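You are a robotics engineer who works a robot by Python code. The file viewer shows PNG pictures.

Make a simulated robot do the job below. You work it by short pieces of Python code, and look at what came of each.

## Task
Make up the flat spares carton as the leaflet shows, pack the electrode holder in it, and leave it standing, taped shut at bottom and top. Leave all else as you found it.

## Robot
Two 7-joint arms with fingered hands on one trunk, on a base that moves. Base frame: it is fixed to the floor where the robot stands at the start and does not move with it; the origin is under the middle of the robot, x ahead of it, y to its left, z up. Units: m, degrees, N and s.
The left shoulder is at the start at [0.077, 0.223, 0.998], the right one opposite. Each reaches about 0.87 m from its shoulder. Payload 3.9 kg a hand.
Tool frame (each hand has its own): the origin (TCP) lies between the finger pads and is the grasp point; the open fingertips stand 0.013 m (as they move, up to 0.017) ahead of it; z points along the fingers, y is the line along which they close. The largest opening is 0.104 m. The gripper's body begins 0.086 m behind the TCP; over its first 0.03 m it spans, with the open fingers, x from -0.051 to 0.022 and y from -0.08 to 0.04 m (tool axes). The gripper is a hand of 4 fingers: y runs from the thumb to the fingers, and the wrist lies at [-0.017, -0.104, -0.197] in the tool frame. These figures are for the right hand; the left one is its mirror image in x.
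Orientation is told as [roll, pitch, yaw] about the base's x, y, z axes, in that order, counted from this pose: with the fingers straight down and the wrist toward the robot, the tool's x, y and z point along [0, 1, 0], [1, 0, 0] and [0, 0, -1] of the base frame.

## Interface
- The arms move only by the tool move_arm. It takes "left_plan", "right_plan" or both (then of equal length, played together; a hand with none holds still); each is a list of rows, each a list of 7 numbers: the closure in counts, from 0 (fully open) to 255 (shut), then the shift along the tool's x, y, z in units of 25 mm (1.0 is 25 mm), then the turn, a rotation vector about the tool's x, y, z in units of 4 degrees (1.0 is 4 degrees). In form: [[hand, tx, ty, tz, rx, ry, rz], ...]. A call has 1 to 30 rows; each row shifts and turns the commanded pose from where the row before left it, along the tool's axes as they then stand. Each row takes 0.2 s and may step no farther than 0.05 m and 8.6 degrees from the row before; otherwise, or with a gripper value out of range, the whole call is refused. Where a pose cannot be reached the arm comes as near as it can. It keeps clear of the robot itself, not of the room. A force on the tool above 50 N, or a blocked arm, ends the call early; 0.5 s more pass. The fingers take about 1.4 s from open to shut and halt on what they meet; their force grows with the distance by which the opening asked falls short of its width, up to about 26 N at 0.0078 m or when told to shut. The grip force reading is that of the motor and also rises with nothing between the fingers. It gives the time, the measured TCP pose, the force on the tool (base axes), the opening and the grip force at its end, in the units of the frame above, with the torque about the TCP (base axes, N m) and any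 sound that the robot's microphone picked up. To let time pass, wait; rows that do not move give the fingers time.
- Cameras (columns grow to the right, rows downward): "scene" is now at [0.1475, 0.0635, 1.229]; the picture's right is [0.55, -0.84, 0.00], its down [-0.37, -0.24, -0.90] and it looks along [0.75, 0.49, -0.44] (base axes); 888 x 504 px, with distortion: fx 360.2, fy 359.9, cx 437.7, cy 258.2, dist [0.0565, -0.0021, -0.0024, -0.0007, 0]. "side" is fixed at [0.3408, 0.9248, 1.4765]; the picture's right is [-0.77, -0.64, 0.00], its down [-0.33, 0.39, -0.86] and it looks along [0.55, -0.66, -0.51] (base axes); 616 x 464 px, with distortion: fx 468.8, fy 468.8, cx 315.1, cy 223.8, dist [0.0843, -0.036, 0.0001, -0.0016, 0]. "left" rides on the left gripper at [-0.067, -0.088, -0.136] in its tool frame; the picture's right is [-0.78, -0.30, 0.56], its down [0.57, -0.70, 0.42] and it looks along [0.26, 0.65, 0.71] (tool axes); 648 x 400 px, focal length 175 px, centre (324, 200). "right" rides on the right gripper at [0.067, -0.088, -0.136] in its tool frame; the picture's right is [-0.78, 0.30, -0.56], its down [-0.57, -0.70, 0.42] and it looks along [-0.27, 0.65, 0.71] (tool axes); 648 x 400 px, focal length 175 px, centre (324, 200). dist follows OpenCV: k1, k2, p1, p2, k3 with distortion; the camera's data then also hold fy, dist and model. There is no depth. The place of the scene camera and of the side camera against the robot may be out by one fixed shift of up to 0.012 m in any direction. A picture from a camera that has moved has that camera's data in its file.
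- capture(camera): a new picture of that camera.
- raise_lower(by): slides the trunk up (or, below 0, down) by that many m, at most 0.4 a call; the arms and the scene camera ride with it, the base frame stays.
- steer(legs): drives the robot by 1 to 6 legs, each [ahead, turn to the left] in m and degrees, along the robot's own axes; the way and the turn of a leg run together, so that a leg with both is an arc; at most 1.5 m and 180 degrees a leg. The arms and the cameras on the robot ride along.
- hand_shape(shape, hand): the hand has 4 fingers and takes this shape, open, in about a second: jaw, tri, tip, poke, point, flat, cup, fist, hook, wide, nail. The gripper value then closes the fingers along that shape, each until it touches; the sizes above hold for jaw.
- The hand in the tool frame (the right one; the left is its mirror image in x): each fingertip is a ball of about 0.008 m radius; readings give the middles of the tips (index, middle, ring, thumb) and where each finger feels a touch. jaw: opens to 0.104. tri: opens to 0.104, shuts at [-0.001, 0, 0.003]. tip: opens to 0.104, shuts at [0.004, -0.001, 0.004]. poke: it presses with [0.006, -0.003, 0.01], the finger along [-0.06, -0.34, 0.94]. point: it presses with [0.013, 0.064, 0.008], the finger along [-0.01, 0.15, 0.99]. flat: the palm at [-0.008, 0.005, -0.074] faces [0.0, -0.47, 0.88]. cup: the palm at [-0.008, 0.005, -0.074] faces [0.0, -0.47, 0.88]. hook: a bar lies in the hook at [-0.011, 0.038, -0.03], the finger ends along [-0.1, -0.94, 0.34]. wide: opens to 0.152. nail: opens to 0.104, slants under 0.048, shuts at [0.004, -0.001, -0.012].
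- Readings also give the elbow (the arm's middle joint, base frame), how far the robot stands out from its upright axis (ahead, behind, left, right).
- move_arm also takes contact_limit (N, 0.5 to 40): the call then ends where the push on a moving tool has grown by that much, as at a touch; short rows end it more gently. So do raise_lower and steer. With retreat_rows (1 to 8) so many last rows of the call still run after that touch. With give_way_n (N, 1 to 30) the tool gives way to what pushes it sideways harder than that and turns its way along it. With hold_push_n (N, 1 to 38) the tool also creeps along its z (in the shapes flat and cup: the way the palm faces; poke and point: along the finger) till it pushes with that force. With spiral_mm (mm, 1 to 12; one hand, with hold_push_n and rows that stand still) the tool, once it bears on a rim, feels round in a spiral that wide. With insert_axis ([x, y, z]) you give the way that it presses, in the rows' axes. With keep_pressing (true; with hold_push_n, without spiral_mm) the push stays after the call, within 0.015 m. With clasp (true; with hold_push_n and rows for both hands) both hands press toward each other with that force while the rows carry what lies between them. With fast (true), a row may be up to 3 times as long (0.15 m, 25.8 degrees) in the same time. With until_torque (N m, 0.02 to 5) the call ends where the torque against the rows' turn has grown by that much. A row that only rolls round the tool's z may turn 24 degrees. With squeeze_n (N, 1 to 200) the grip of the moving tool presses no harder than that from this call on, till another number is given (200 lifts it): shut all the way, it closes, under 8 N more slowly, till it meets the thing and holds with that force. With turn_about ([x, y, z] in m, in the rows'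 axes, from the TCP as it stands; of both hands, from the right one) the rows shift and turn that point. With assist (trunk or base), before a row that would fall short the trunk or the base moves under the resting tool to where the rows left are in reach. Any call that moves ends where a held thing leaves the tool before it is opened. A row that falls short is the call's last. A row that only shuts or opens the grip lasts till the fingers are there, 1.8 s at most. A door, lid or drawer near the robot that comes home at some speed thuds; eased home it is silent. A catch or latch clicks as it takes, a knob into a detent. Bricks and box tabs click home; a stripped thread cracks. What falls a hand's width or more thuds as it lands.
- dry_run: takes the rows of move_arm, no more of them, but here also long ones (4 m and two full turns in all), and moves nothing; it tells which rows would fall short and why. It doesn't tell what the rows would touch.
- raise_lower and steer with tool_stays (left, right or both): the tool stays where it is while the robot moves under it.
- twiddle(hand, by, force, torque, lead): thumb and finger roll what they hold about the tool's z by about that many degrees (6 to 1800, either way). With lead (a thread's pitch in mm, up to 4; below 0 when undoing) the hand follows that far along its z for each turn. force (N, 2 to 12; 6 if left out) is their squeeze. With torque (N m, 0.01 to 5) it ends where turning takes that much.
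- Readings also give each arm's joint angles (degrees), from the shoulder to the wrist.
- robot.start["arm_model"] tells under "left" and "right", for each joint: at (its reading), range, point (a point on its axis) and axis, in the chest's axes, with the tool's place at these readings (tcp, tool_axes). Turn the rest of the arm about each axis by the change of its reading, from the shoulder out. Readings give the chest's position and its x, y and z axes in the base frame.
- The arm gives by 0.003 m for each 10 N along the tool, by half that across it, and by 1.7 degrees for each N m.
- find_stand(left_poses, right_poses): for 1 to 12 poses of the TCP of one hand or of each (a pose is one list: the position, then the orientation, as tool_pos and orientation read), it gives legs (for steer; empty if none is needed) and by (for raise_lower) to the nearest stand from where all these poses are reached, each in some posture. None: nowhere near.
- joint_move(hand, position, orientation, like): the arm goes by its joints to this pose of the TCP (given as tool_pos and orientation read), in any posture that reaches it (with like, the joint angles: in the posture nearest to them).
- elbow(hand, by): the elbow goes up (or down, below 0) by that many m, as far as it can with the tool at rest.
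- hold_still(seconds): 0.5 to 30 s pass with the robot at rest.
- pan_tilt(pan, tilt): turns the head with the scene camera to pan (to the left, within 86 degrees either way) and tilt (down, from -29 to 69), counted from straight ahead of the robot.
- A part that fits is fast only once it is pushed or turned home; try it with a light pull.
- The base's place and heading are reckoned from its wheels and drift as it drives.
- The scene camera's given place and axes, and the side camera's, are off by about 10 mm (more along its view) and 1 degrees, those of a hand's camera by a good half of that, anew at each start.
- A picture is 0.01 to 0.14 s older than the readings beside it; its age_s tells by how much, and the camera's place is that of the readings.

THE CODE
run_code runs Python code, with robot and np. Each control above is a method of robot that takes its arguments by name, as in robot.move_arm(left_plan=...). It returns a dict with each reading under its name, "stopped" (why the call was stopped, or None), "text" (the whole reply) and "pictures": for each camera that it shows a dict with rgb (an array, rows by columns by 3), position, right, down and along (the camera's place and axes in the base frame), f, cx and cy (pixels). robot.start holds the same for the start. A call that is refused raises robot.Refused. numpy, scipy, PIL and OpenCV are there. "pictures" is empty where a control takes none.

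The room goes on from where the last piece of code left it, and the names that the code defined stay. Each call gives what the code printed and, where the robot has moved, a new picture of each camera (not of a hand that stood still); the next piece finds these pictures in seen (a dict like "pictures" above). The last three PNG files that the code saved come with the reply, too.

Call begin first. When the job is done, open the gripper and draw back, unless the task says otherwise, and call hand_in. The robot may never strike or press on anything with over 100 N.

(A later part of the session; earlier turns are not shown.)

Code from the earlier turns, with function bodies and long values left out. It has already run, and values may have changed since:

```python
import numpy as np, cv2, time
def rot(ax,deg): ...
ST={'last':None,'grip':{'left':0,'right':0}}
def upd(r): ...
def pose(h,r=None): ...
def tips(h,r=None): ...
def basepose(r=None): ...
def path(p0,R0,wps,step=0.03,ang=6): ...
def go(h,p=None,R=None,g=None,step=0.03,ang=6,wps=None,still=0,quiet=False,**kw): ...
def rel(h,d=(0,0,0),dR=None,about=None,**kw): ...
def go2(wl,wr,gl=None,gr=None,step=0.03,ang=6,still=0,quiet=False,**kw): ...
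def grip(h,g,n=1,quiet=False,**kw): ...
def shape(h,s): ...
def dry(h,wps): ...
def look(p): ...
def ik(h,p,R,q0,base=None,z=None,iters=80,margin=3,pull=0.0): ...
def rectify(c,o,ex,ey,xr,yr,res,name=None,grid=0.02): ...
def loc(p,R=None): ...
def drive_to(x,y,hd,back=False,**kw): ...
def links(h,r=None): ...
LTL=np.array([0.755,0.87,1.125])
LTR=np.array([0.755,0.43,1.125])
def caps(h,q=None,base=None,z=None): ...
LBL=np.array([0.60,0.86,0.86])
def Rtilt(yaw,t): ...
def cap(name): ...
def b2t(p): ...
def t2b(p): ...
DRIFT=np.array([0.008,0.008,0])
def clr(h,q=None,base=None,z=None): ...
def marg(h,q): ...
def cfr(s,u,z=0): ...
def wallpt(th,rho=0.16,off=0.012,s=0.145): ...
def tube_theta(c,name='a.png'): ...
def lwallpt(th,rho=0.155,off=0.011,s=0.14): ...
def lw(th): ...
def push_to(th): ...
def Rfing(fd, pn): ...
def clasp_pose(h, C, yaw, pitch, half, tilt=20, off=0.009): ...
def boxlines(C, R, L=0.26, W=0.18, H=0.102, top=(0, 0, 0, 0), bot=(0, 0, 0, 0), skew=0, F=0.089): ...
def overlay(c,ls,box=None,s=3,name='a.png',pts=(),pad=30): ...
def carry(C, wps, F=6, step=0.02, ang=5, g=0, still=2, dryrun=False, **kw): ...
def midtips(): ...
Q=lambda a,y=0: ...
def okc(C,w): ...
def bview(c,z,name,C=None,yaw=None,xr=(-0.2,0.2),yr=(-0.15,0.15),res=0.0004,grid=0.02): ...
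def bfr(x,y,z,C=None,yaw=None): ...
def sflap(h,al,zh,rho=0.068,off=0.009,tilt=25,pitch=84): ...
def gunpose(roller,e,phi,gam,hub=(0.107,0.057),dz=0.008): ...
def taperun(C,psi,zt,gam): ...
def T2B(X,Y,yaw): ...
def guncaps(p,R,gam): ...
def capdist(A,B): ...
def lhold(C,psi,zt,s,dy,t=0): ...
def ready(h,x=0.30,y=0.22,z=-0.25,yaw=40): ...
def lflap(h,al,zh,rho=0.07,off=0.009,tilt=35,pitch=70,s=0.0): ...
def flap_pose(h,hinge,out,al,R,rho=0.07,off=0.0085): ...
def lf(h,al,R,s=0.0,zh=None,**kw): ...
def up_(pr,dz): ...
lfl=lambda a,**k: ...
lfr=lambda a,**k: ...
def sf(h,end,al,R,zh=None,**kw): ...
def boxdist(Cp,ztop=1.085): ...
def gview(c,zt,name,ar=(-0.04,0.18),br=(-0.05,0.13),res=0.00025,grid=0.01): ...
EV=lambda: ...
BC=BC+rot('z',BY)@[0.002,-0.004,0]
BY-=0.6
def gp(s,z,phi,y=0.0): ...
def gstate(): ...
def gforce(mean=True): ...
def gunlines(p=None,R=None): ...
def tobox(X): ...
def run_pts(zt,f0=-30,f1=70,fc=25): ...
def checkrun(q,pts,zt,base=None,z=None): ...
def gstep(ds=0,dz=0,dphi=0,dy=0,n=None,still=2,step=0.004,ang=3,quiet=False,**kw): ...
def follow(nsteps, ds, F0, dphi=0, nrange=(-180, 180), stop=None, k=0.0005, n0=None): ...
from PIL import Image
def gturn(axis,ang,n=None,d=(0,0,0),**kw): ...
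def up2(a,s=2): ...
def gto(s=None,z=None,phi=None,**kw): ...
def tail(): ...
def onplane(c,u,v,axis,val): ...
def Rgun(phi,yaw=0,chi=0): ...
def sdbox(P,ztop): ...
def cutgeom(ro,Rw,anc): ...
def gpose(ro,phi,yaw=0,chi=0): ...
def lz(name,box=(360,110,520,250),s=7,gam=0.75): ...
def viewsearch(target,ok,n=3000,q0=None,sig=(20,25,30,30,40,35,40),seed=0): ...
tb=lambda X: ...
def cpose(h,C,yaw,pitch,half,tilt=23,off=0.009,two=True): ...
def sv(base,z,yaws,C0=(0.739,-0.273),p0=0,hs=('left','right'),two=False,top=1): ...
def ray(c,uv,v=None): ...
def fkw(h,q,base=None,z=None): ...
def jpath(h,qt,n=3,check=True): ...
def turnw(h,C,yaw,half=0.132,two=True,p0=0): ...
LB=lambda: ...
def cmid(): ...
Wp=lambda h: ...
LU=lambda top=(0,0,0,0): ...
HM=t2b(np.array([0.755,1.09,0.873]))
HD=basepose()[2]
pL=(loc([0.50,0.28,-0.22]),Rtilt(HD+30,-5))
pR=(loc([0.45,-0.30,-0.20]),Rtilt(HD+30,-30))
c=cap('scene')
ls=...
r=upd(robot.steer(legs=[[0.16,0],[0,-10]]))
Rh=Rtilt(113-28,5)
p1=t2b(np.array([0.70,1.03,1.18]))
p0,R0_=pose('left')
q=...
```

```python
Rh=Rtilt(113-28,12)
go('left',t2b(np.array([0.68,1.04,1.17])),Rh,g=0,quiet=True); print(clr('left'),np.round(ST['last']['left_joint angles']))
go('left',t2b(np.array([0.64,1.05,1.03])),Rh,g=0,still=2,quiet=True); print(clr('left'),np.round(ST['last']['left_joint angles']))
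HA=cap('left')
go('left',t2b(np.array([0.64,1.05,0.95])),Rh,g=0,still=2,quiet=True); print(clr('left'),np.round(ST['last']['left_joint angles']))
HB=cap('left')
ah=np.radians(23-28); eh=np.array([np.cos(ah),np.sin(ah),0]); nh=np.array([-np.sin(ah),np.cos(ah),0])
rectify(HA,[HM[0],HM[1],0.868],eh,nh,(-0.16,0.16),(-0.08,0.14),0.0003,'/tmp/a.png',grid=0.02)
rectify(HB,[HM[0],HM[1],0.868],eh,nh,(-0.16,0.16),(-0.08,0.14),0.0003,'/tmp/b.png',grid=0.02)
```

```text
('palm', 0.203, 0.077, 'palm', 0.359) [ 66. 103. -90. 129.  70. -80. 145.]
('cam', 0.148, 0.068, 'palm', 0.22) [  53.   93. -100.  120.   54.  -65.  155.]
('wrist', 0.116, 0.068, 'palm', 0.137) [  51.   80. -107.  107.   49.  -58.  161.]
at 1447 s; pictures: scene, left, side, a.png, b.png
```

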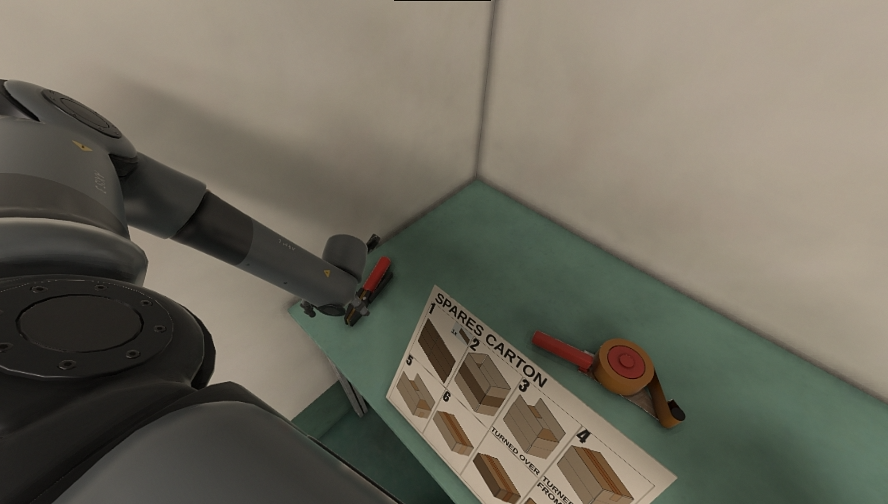

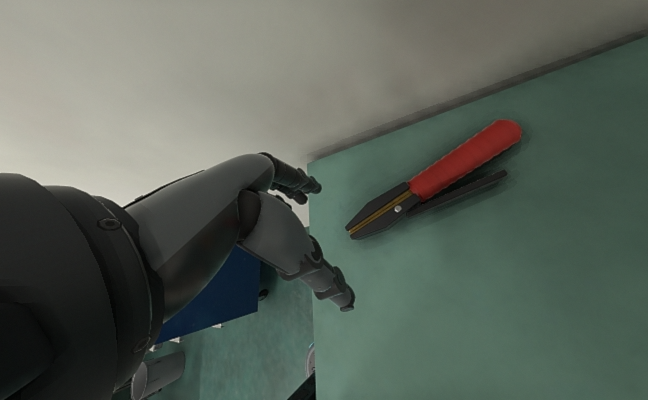

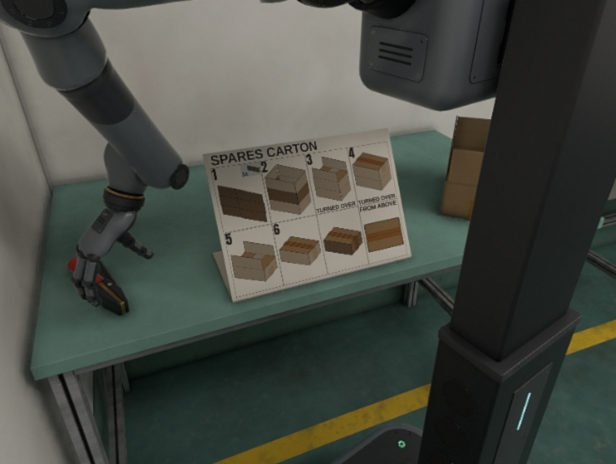

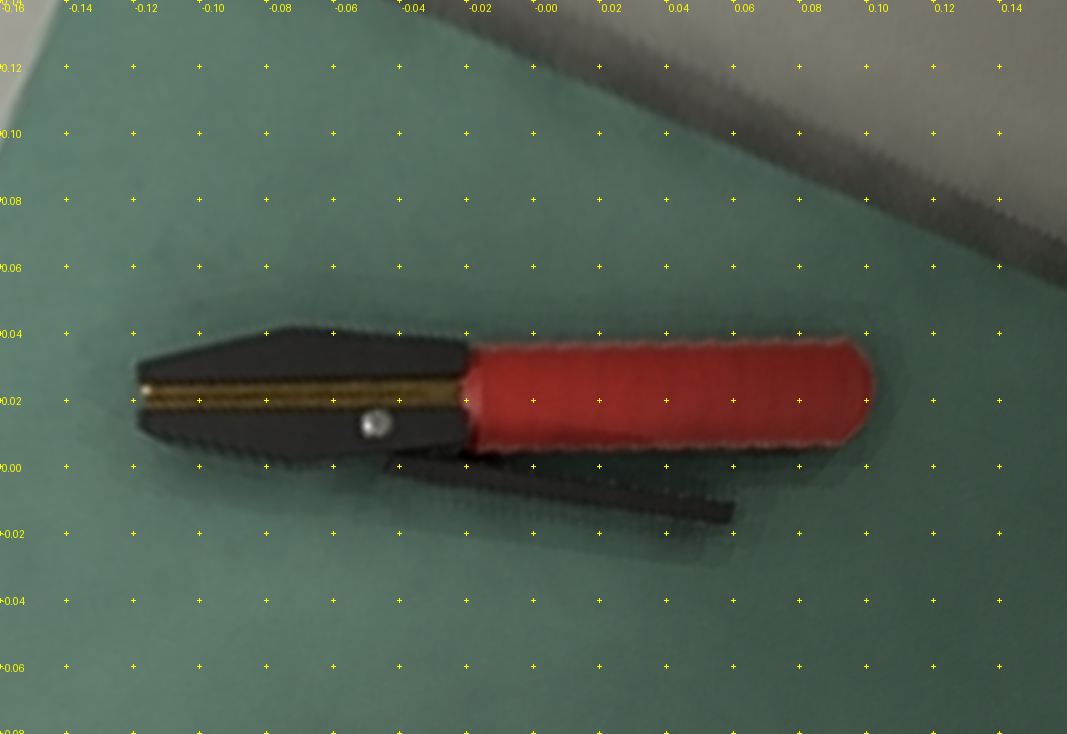

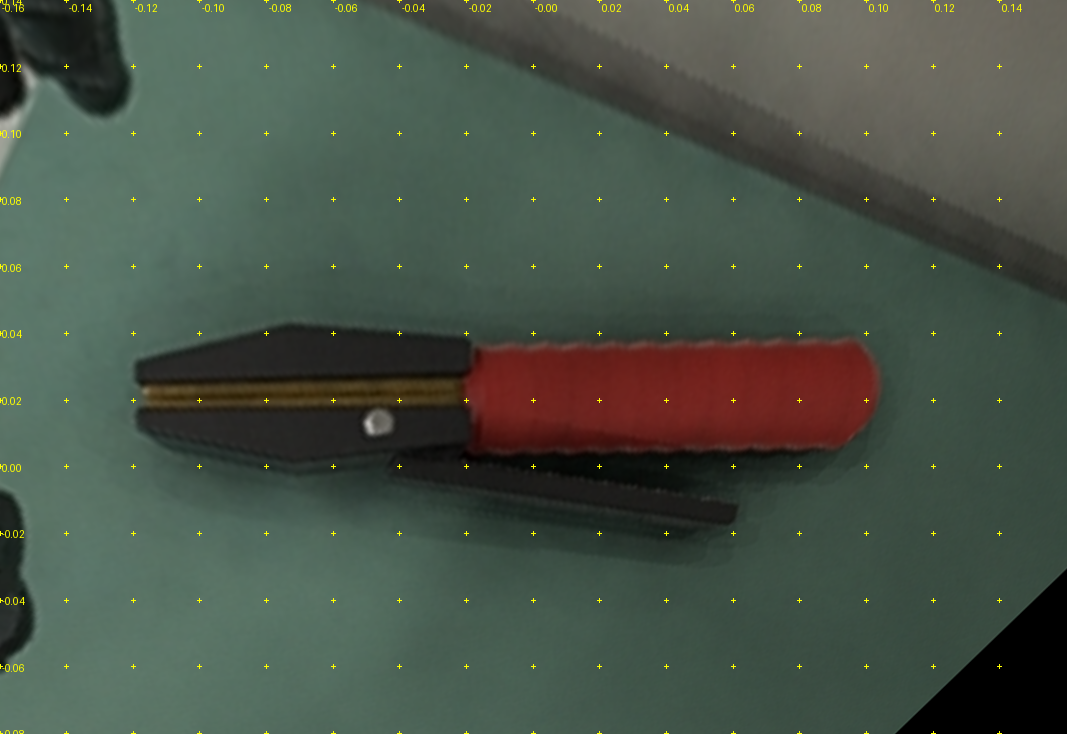

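```python
Rh=Rtilt(113.5-28,7); HG=np.array([HM[0],HM[1],0.869])-0.007*eh+0.015*nh
q=np.array(ST['last']['left_joint angles']); p0,R0_=pose('left')
for p_,R_ in path(p0,R0_,[(HG+[0,0,0.07],Rh),(HG,Rh)],step=0.04,ang=20):
    q,e,_=ik('left',p_,R_,q); print(b2t(p_).round(3),q.round(0),round(float(e),3),clr('left',q))
grip('left',80,n=1)
go('left',HG+[0,0,0.06],Rh,g=80,step=0.015,contact_limit=6,still=2); print(clr('left'))
c=cap('left'); rectify(c,[HM[0],HM[1],0.868],eh,nh,(-0.16,0.16),(-0.08,0.14),0.0003,'/tmp/a.png',grid=0.02)
print([( round(float((t-HM)@eh),3),round(float((t-HM)@nh),3),round(float(t[2]),3)) for t in tips('left')])
```

```text
[0.674 1.067 0.946] [  53.   76. -106.  100.   53.  -60.  158.] 0.0 ('fore', 0.095, 0.056, 'palm', 0.135)
[0.709 1.084 0.942] [  54.   70. -105.   91.   57.  -61.  154.] 0.0 ('fore', 0.077, 0.041, 'palm', 0.133)
[0.743 1.101 0.939] [  55.   64. -104.   81.   61.  -61.  149.] 0.0 ('fore', 0.071, 0.026, 'palm', 0.131)
[0.743 1.101 0.904] [  52.   58. -105.   73.   62.  -58.  148.] 0.0 ('fore', 0.069, 0.026, 'palm', 0.096)
[0.743 1.101 0.869] [  49.   51. -105.   64.   63.  -55.  147.] 0.0 ('fore', 0.07, 0.026, 'palm', 0.061)
L p[1.058  0.6259 0.9492] z[-0.02 -0.2  -0.98] y[ 0.09  0.98 -0.2 ] F[0.2 0.7 0.4] T[-0.02  0.05  0.03] gap 0.0728 gf 0.0 q[  51   80 -107  107   49  -58  161]
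  t 1448.3 stopped: None ['left_mean force: [0.11, -0.23, 0.01]', 'right_mean force: [0.09, 0.13, 0.09]', "left joints allow a turn about the tool's z of: [70.0, -40.0]"]
L p[1.1715 0.625  0.9261] z[-0.02 -0.12 -0.99] y[ 0.08  0.99 -0.12] F[-0.2 -1.  -0.3] T[0.02 0.01 0.04] gap 0.0723 gf 0.0 q[  53   62 -102   77   61  -61  147]
  t 1453.5 stopped: None ['left_mean force: [0.01, -0.42, -0.16]', 'right_mean force: [-0.05, 0.51, -0.69]', "left joints allow a turn about the tool's z of: [80.0, -50.0]"]
('fore', 0.072, 0.022, 'palm', 0.119)
[(0.002, 0.058, 0.917), (-0.02, 0.059, 0.917), (-0.042, 0.06, 0.921), (-0.008, -0.029, 0.929)]
at 1454 s; pictures: scene, left, side, a.png
```

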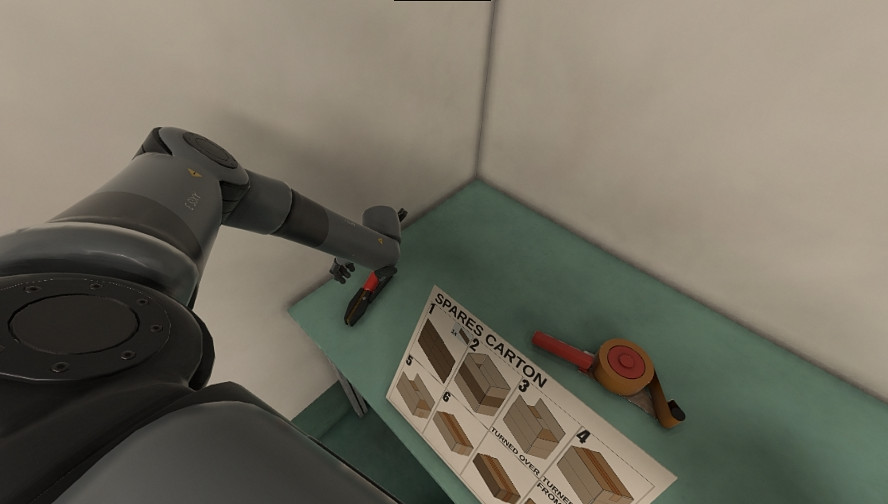

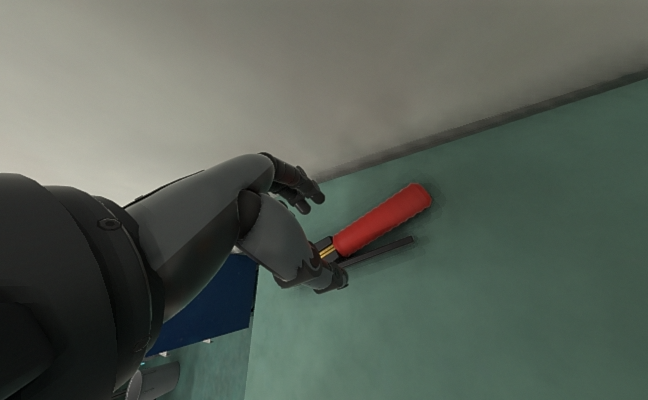

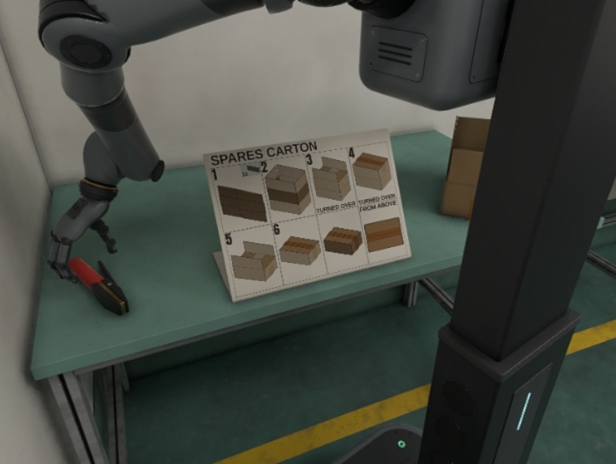

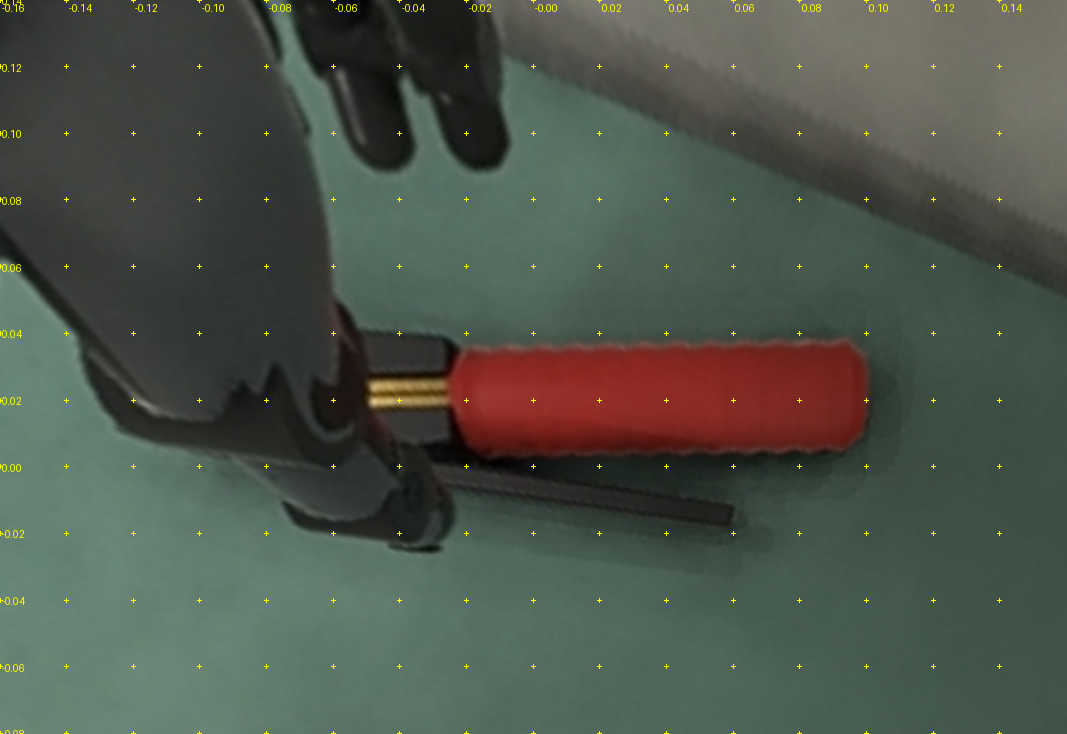

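```python
go('left',HG+[0,0,0.002],Rh,g=80,step=0.006,contact_limit=5,still=1)
r=grip('left',255,n=2); print(r.get('left_touch'))
r=rel('left',(0,0,0.04),g=255,step=0.008,still=3); print(ST['last'].get('left_touch'),ST['last']['left_mean force'],ST['last']['left_torque'])
```

```text
L p[1.174  0.6232 0.8723] z[-0.01 -0.12 -0.99] y[ 0.08  0.99 -0.12] F[-0.1 -0.8 -0.2] T[ 0.   -0.03  0.04] gap 0.0723 gf 0.1 q[  48   52 -102   63   61  -56  145]
  t 1456.2 stopped: None ["left joints allow a turn about the tool's z of: [70.0, -30.0]"]
L p[1.1738 0.6235 0.8721] z[-0.01 -0.12 -0.99] y[ 0.08  0.99 -0.12] F[0.8 0.  0. ] T[ 0.   -0.03 -0.04] gap 0.0369 gf 25.2 q[  48   52 -102   63   61  -56  145]
  t 1458.3 stopped: None ['left_mean force: [-0.21, 0.02, 0.01]', 'left_touch: [[-0.0086, 0.0157, 0.0035], [0.0105, 0.0164, 0.0033], [0.0314, 0.0148, 0.0014], [-0.0004, -0.03, 0.0028]]', 'right_mean force: [-0.01, 0.09, 0.04]', "left joints allow a turn about the tool's z of: [70.0, -30.0]"]
[[-0.0086, 0.0157, 0.0035], [0.0105, 0.0164, 0.0033], [0.0314, 0.0148, 0.0014], [-0.0004, -0.03, 0.0028]]
L p[1.1748 0.6247 0.913 ] z[-0.01 -0.12 -0.99] y[ 0.08  0.99 -0.12] F[-1.1 -0.7 -3.4] T[ 0.02 -0.04  0.01] gap 0.0318 gf 25.6 q[  52   59 -102   74   61  -60  147]
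  t 1460.0 stopped: None ['left_mean force: [-0.05, 0.05, -3.04]', 'left_touch: [[-0.0092, 0.0156, 0.0035], [0.0115, 0.0152, 0.0034], [0.0304, 0.0153, 0.0009], [0.0001, -0.0298, 0.0022]]', 'right_mean force: [0.01, 0.1, -0.07]', "left joints allow a turn about the tool's z of: [80.0, -40.0]"]
[[-0.0092, 0.0156, 0.0035], [0.0115, 0.0152, 0.0034], [0.0304, 0.0153, 0.0009], [0.0001, -0.0298, 0.0022]] [-0.05, 0.05, -3.04] [0.02, -0.04, 0.01]
at 1460 s; pictures: scene, left, side
```

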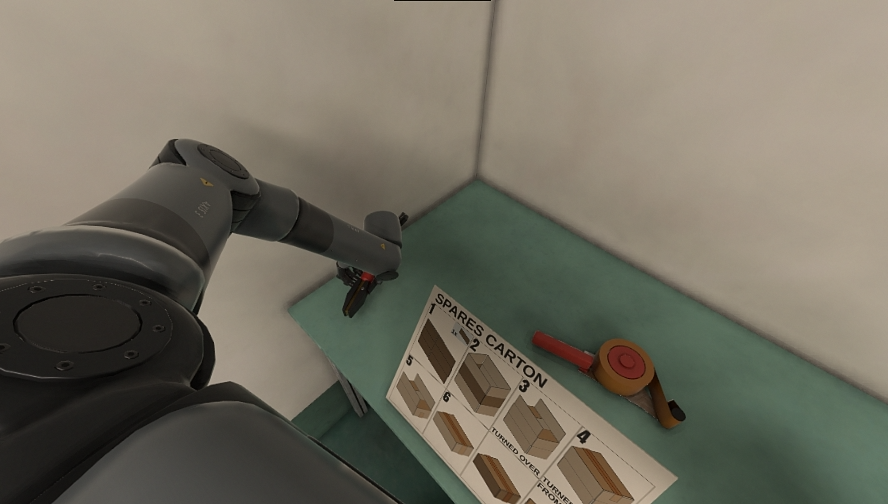

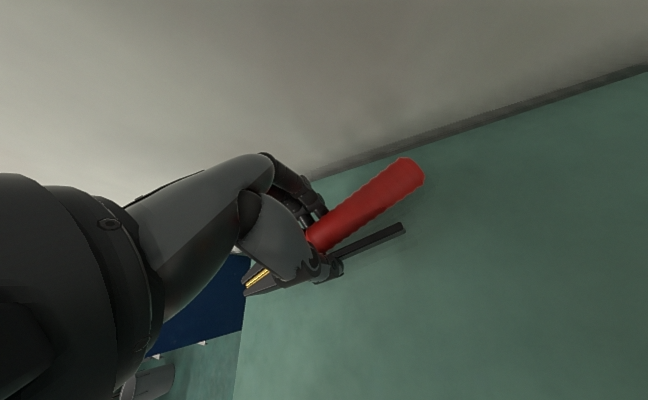

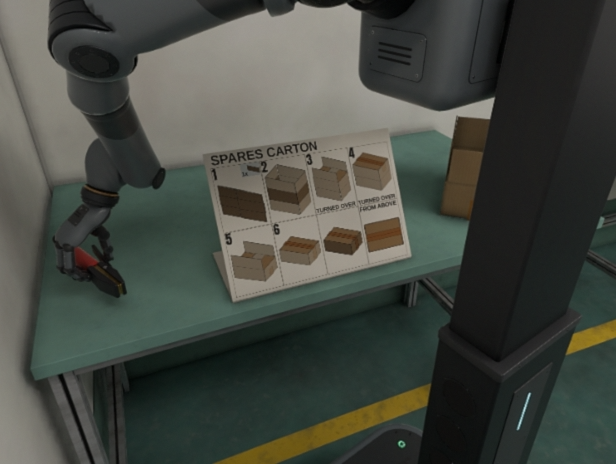

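```python
c1=cap('left'); r=upd(robot.hold_still(seconds=2.5)); c2_=cap('left')
print(r['left_finger_gap'],r['left_touch'],r['left_fingertips'])
def redc(c):
    a=c['rgb'].astype(float); m=(a[...,0]>2.2*a[...,1])&(a[...,0]>60); y,x=np.nonzero(m); return round(x.mean(),1),round(y.mean(),1),len(x)
print(redc(c1),redc(c2_)); HREF=c2_
Image.fromarray(c2_['rgb'][120:330,200:460]).resize((1300,1050),Image.LANCZOS).save('/tmp/a.png')
```

```text
0.0312 [[-0.0089, 0.0164, 0.0043], [0.0106, 0.0156, 0.0034], [0.0307, 0.0138, 0.0009], [-0.0001, -0.0302, 0.0021]] [[-0.0089, 0.0211, 0.0037], [0.0109, 0.0194, 0.0036], [0.0307, 0.0209, 0.0009], [-0.0001, -0.0348, 0.0031]]
(np.float64(366.6), np.float64(201.8), 3655) (np.float64(365.8), np.float64(202.1), 3763)
at 1463 s; pictures: scene, side, a.png
```

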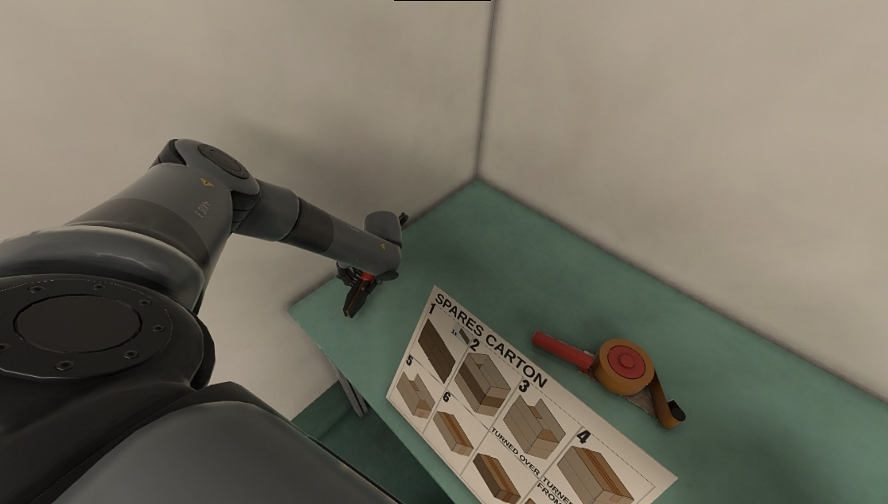

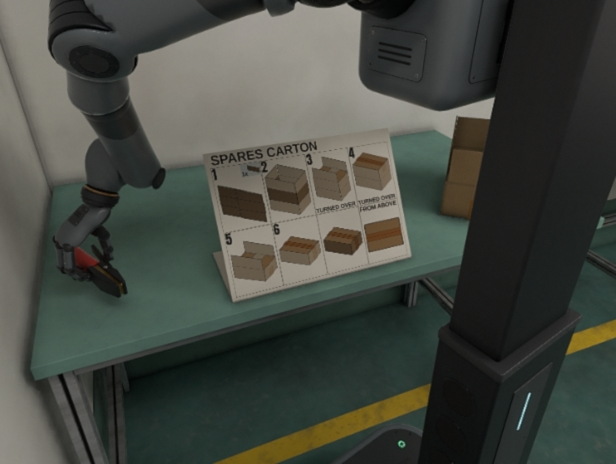

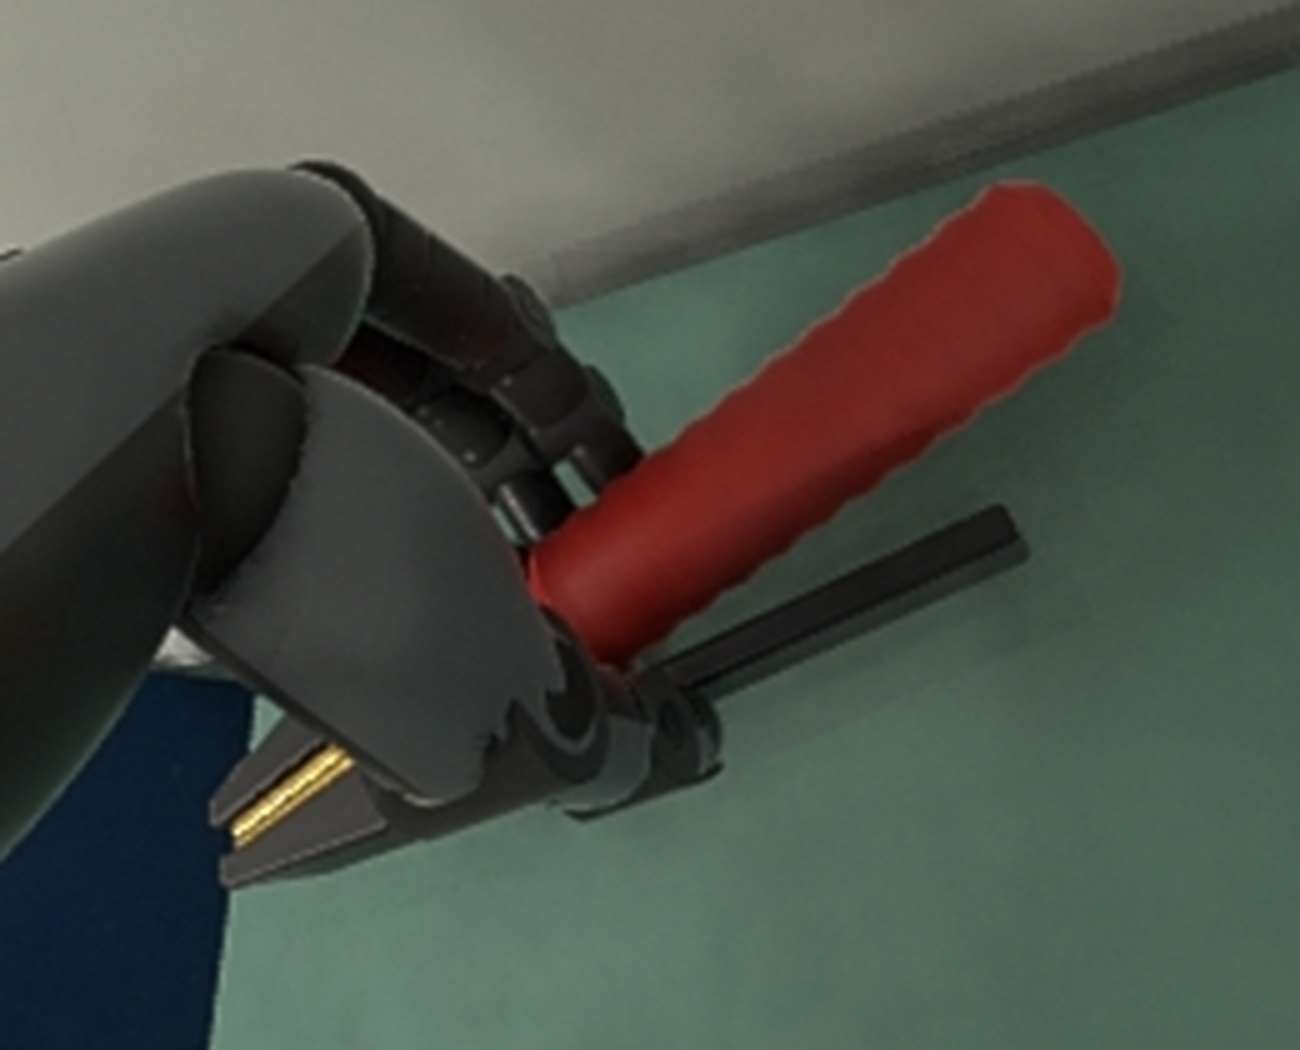

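```python
for i in range(3):
    r=upd(robot.hold_still(seconds=3)); print(r['left_finger_gap'],r['left_touch'],r['left_torque'],redc(cap('left')))
```

```text
0.0311 [[-0.0084, 0.0167, 0.0041], [0.0108, 0.0147, 0.0035], [0.0307, 0.0142, 0.0013], [-0.0005, -0.0299, 0.0015]] [0.01, 0.0, -0.02] (np.float64(366.2), np.float64(201.5), 3687)
0.0306 [[-0.0095, 0.0164, 0.0038], [0.0109, 0.015, 0.0033], [0.0307, 0.0146, 0.0011], [0.0003, -0.0304, 0.0018]] [0.02, -0.05, -0.01] (np.float64(366.2), np.float64(202.3), 3771)
0.0306 [[-0.0086, 0.0161, 0.0034], [0.012, 0.0149, 0.0038], [0.0314, 0.0145, 0.001], [-0.0012, -0.0307, 0.0009]] [0.02, -0.01, -0.02] (np.float64(365.8), np.float64(202.4), 3775)
at 1472 s; pictures: scene, side
```

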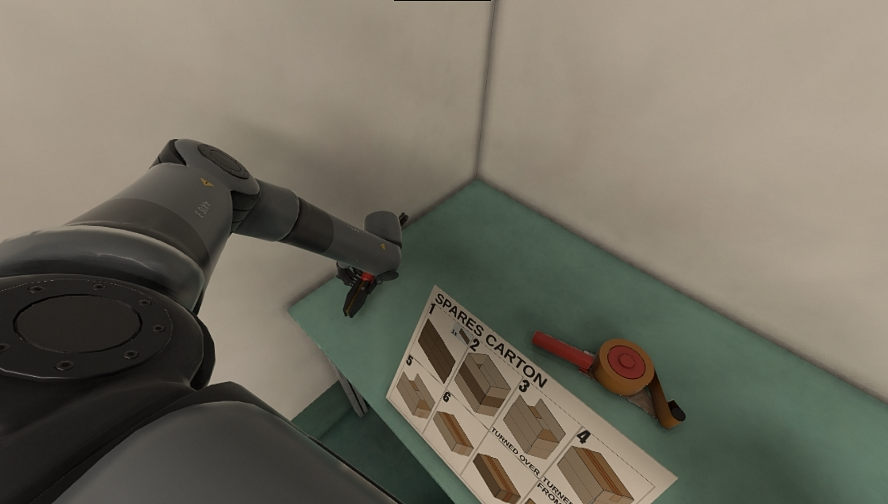

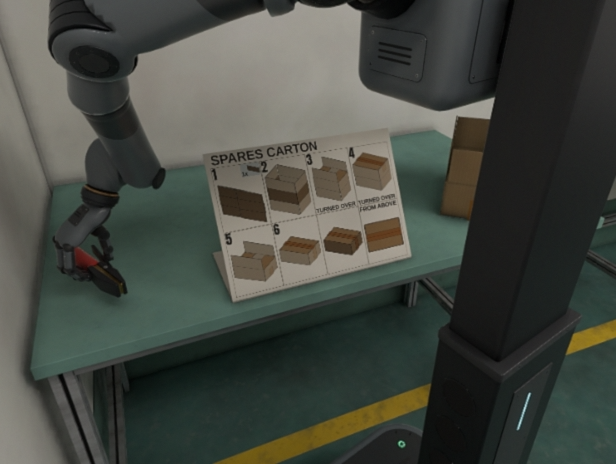

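```python
RPL=Rtilt(BY+90,14); PPL=bfr(0,0.005,0.882)
qn=np.array(ST['last']['left_joint angles'])
for base in ((0.332,-0.058,-34.3),(0.24,0.0,-34.3),(0.25,-0.12,-34.3),(0.2,-0.25,-15),(0.168,-0.511,21)):
    for z in (1.42,):
        q=qn.copy(); out=[]
        for dz in (0.32,0.2,0.1,0):
            q,e,_=ik('left',PPL+[0,0,dz],RPL,q,base,z); out.append((marg('left',q).round() if e<2e-3 else -1))
        C=caps('left',q,base,z); print(base,z,out,q.round().astype(int),clr('left',q,base,z),tobox(C['fore'][0]),tobox(C['fore'][1]),tobox(C['wrist'][1]))
go('left',pose('left')[0]+[0,0,0.08],Rh,g=255,step=0.02,quiet=True)
go('left',t2b(np.array([0.70,1.05,1.12])),Rh,g=255,step=0.02,quiet=True); print(clr('left'))
go('left',t2b(np.array([0.74,1.00,1.22])),Rtilt(100-28,7),g=255,step=0.02); print(clr('left'),redc(cap('left')))
```

```text
Traceback (most recent call last):
  File "code236", line 7, in <module>
    q,e,_=ik('left',PPL+[0,0,dz],RPL,q,base,z); out.append((marg('left',q).round() if e<2e-3 else -1))
                                                            ^^^^^^^^^^^^^^^^^^^^
AttributeError: 'float' object has no attribute 'round'
at 1472 s; pictures: none, as the robot has not moved
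```

```python
for base in ((0.332,-0.058,-34.3),(0.24,0.0,-34.3),(0.25,-0.12,-34.3),(0.2,-0.25,-15),(0.168,-0.511,21)):
    for z in (1.42,):
        q=qn.copy(); out=[]
        for dz in (0.32,0.2,0.1,0):
            q,e,_=ik('left',PPL+[0,0,dz],RPL,q,base,z); out.append((round(marg('left',q)) if e<2e-3 else -1))
        C=caps('left',q,base,z); print(base,z,out,q.round().astype(int),clr('left',q,base,z),tobox(C['fore'][0]),tobox(C['fore'][1]),tobox(C['wrist'][1]))
go('left',pose('left')[0]+[0,0,0.08],Rh,g=255,step=0.02,quiet=True)
go('left',t2b(np.array([0.70,1.05,1.12])),Rh,g=255,step=0.02,quiet=True); print(clr('left'))
go('left',t2b(np.array([0.74,1.00,1.22])),Rtilt(100-28,7),g=255,step=0.02); print(clr('left'),redc(cap('left')))
```

```text
(0.332, -0.058, -34.3) 1.42 [15, 19, 18, 18] [  62   29 -108   94   46  -73  154] ('elbow', 0.124, 0.468, 'palm', 0.068) [-0.17   0.084  1.226] [-0.072 -0.074  1.087] [-0.017 -0.049  1.098]
(0.24, 0.0, -34.3) 1.42 [21, 30, 34, 36] [  64   21 -104   69   56  -67  136] ('elbow', 0.174, 0.468, 'palm', 0.068) [-0.208  0.018  1.226] [-0.061 -0.088  1.081] [-0.017 -0.049  1.098]
(0.25, -0.12, -34.3) 1.42 [13, 20, 28, 27] [  59   43 -107   95   43  -67  145] ('elbow', 0.158, 0.468, 'palm', 0.068) [-0.189  0.045  1.236] [-0.068 -0.081  1.084] [-0.017 -0.049  1.098]
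(0.2, -0.25, -15) 1.42 [21, 27, 39, 40] [  61   38 -107   88   41  -59  128] ('elbow', 0.218, 0.468, 'palm', 0.068) [-0.213 -0.028  1.235] [-0.054 -0.094  1.079] [-0.017 -0.049  1.098]
(0.168, -0.511, 21) 1.42 [47, 50, 45, 38] [  65   15 -106   54   57  -41   80] ('palm', 0.264, 0.468, 'palm', 0.068) [-0.155 -0.198  1.225] [-0.006 -0.105  1.074] [-0.017 -0.049  1.098]
('palm', 0.155, 0.077, 'palm', 0.311)
L p[1.1227 0.5356 1.2202] z[-0.04 -0.12 -0.99] y[ 0.3   0.95 -0.12] F[ 0.3  0.9 -2.8] T[-0.01 -0.03 -0.01] gap 0.0305 gf 25.8 q[ 76  94 -89 128  70 -91 139]
  t 1476.4 stopped: None ['left_touch: [[-0.0095, 0.016, 0.0036], [0.0108, 0.0159, 0.0037], [0.0322, 0.0147, 0.001], [-0.0005, -0.0301, 0.0018]]', "left joints allow a turn about the tool's z of: [90.0, -40.0]"]
('palm', 0.206, 0.099, 'palm', 0.412) (np.float64(366.7), np.float64(201.7), 3686)
at 1476 s; pictures: scene, left, side
```

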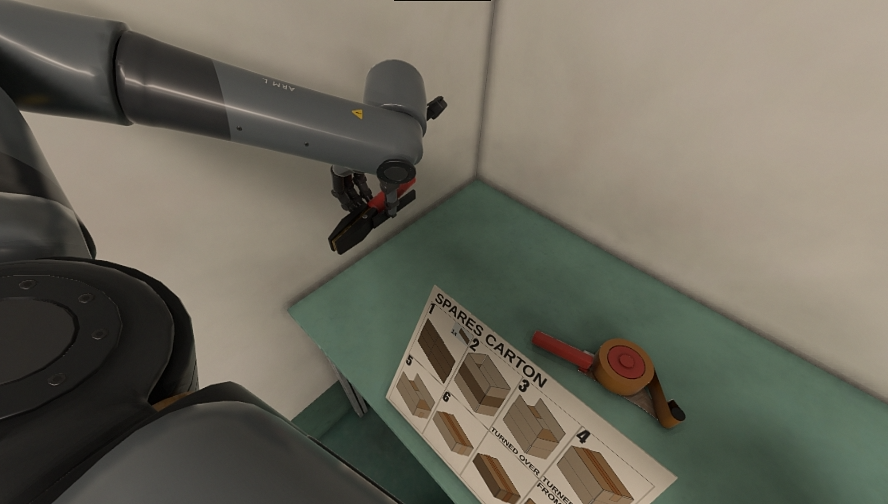

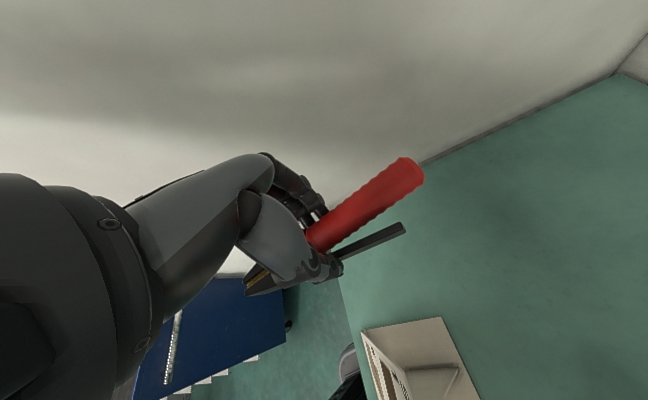

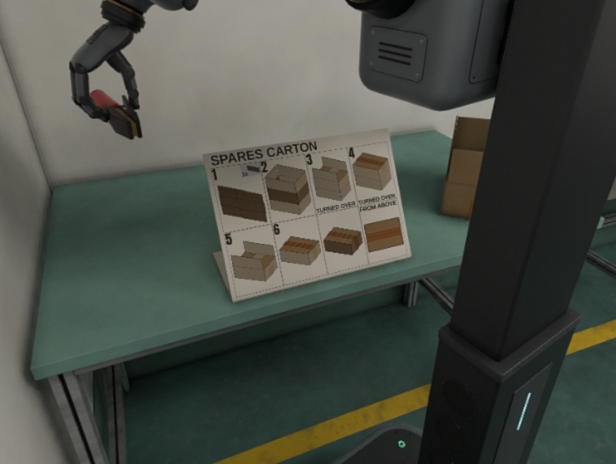

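```python
def rimdist(C,zt=1.047,L=0.130,W=0.090):
    best=(9,'')
    for k,(a,b,r_) in C.items():
        for x in np.linspace(a,b,12):
            v=rot('z',BY).T@(x-[BC[0],BC[1],0]); dz=max(v[2]-zt,0)
            d=min(np.linalg.norm([abs(v[0])-L,max(abs(v[1])-W,0),dz]),np.linalg.norm([max(abs(v[0])-L,0),abs(v[1])-W,dz]))-r_
            if d<best[0]: best=(round(float(d),3),k)
    return best
for t in (14,20):
  RPL=Rtilt(BY+90,t); PPL=bfr(0,0.005 if t==14 else -0.003,0.882)
  for base in ((0.332,-0.058,-34.3),(0.30,-0.15,-25),(0.168,-0.511,21)):
    for z in (1.36,1.47):
        q=qn.copy(); out=[]
        for dz in (0.32,0.2,0.1,0):
            q,e,_=ik('left',PPL+[0,0,dz],RPL,q,base,z); out.append((round(marg('left',q)) if e<2e-3 else -1))
        C=caps('left',q,base,z); print(t,base,z,out,q.round().astype(int),rimdist(C),rimdist({k:C[k] for k in ('fore','wrist')}),tobox(C['fore'][1]))
```

```text
14 (0.332, -0.058, -34.3) 1.36 [13, 17, 18, 17] [  68   35 -106  105   50  -78  155] (-0.003, 'palm') (-0.001, 'fore') [-0.073 -0.073  1.088]
14 (0.332, -0.058, -34.3) 1.47 [17, 19, 18, 19] [  57   24 -110   83   44  -69  153] (-0.003, 'palm') (-0.002, 'wrist') [-0.072 -0.075  1.087]
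14 (0.3, -0.15, -25) 1.36 [10, 12, 21, 25] [  67   41 -107  109   44  -75  147] (-0.006, 'fore') (-0.006, 'fore') [-0.069 -0.079  1.085]
14 (0.3, -0.15, -25) 1.47 [12, 22, 25, 25] [  56   29 -111   88   38  -66  147] (-0.006, 'fore') (-0.006, 'fore') [-0.068 -0.08   1.085]
14 (0.168, -0.511, 21) 1.36 [42, 51, 48, 44] [  71   24 -103   69   56  -47   83] (-0.014, 'wrist') (-0.014, 'wrist') [-0.009 -0.105  1.074]
14 (0.168, -0.511, 21) 1.47 [50, 47, 43, 23] [  58    0 -107   27   66  -34   66] (-0.014, 'wrist') (-0.014, 'wrist') [ 0.008 -0.101  1.076]
20 (0.332, -0.058, -34.3) 1.36 [16, 17, 21, 20] [  67   37 -104  106   53  -73  152] (-0.002, 'palm') (0.01, 'wrist') [-0.071 -0.062  1.094]
20 (0.332, -0.058, -34.3) 1.47 [17, 21, 21, 22] [  57   26 -108   84   47  -64  150] (-0.002, 'palm') (0.008, 'fore') [-0.07  -0.064  1.093]
20 (0.3, -0.15, -25) 1.36 [11, 13, 21, 28] [  66   43 -105  110   48  -71  144] (-0.002, 'palm') (0.005, 'wrist') [-0.067 -0.069  1.092]
20 (0.3, -0.15, -25) 1.47 [12, 22, 29, 29] [  56   31 -109   88   41  -62  143] (-0.002, 'palm') (0.004, 'wrist') [-0.066 -0.07   1.092]
20 (0.168, -0.511, 21) 1.36 [38, 49, 51, 45] [  71   22 -101   66   66  -50   74] (-0.007, 'fore') (-0.007, 'fore') [ 0.    -0.091  1.085]
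20 (0.168, -0.511, 21) 1.47 [48, 50, 44, -1] [  62   -1 -117   28   88  -35   58] (-0.004, 'wrist') (-0.004, 'wrist') [ 0.01  -0.092  1.088]
at 1476 s; pictures: none, as the robot has not moved
```

```python
r=upd(robot.steer(legs=[[-0.17,0]])); print(r['stopped'])
drive_to(*T2B(0.205,0.123,-7))
print(pose('left')[0],tobox(pose('left')[0]),ST['last']['left_finger_gap'],redc(cap('left')))
r=upd(robot.steer(legs=[[0.09,0]])); print(r['stopped'],basepose())
look(bfr(0,0,0.95))
RPL=Rtilt(BY+90,17)
print(dry('left',[(bfr(0,0.0,1.20),RPL),(bfr(0,0.0,0.885),RPL)])[:200])
```

```text
None
[[0, -102.64785410154965], [0.3540719771354281, 0], [0, 81.54785410154966]] [  0.2247   0.0109 -35.6   ] None ['left_touch: [[-0.0089, 0.0167, 0.0038], [0.0107, 0.0147, 0.0038], [0.031, 0.015, 0.0007], [0.0001, -0.0297, 0.0011]]']
[0.8392 0.0426 1.2198] [-0.254  0.213  1.22 ] 0.0301 (np.float64(380.1), np.float64(192.5), 4822)
None [  0.2988  -0.0434 -35.4   ]
every row is in reach
left fingertips at the last pose, as now bent (base frame): [[0.757, -0.275, 0.875], [0.749, -0.257, 0.875], [0.743, -0.238, 0.879], [0.705, -0.287, 0.892]]
at 1492 s; pictures: scene, right, left, side
```

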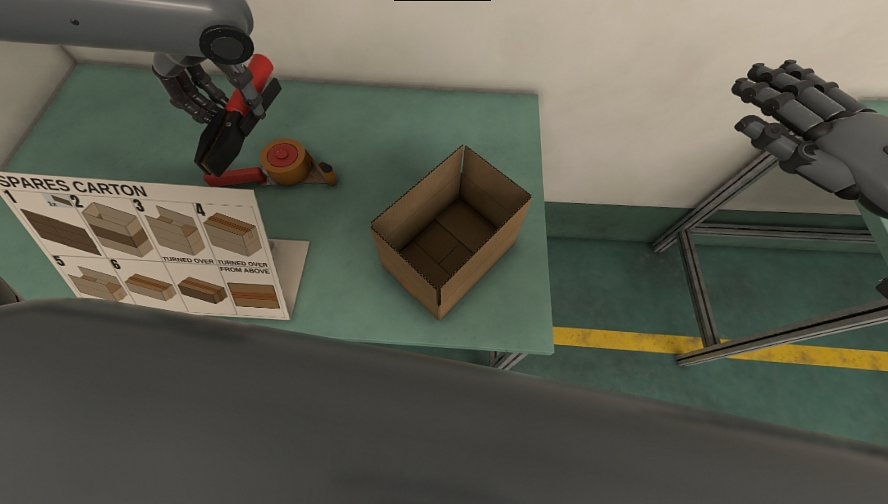

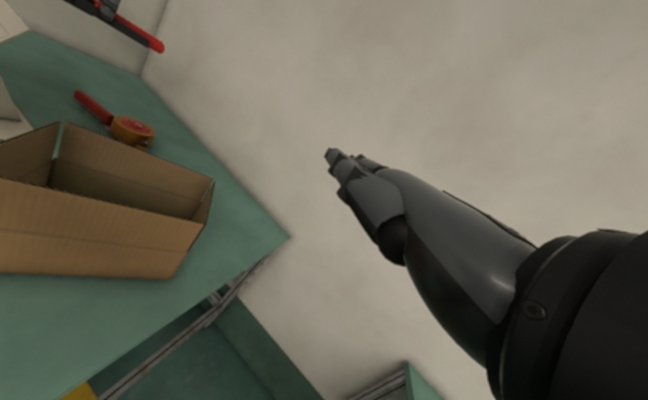

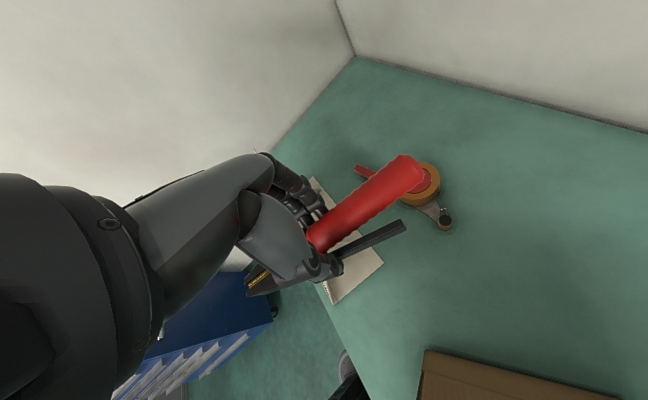

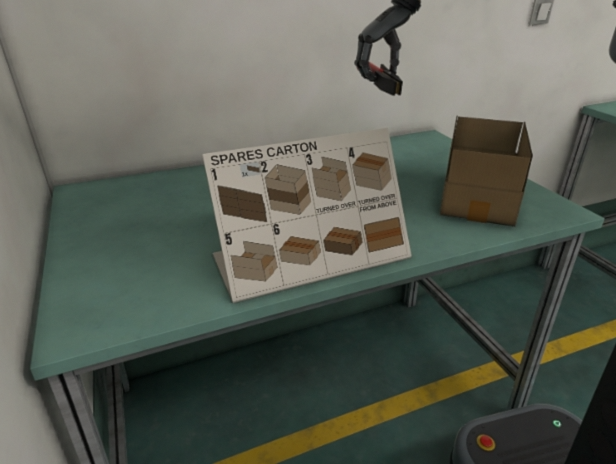

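```python
go('left',bfr(-0.06,0.0,1.13),RPL,g=255,step=0.025,still=2)
c=cap('left'); bview(c,1.046,'/tmp/a.png',res=0.0004)
overlay(cap('right'),LU(),s=4,name='/tmp/b.png')
```

```text
L p[ 0.7132 -0.2186  1.129 ] z[-0.27 -0.12 -0.96] y[ 0.89  0.36 -0.29] F[ 0.7 -1.6 -3.7] T[-0.03 -0.01 -0.03] gap 0.0302 gf 25.9 q[ 72  56 -91 130  60 -89 151]
  t 1495.5 stopped: None ['left_mean force: [-0.34, -0.08, -3.27]', 'left_touch: [[-0.009, 0.0177, 0.0041], [0.0113, 0.0151, 0.0041], [0.0315, 0.0139, 0.0009], [-0.001, -0.0307, 0.0023]]', 'right_mean force: [-0.3, -0.01, 0.32]', "left joints allow a turn about the tool's z of: [360.0, -30.0]"]
at 1496 s; pictures: scene, left, side, a.png, b.png
```

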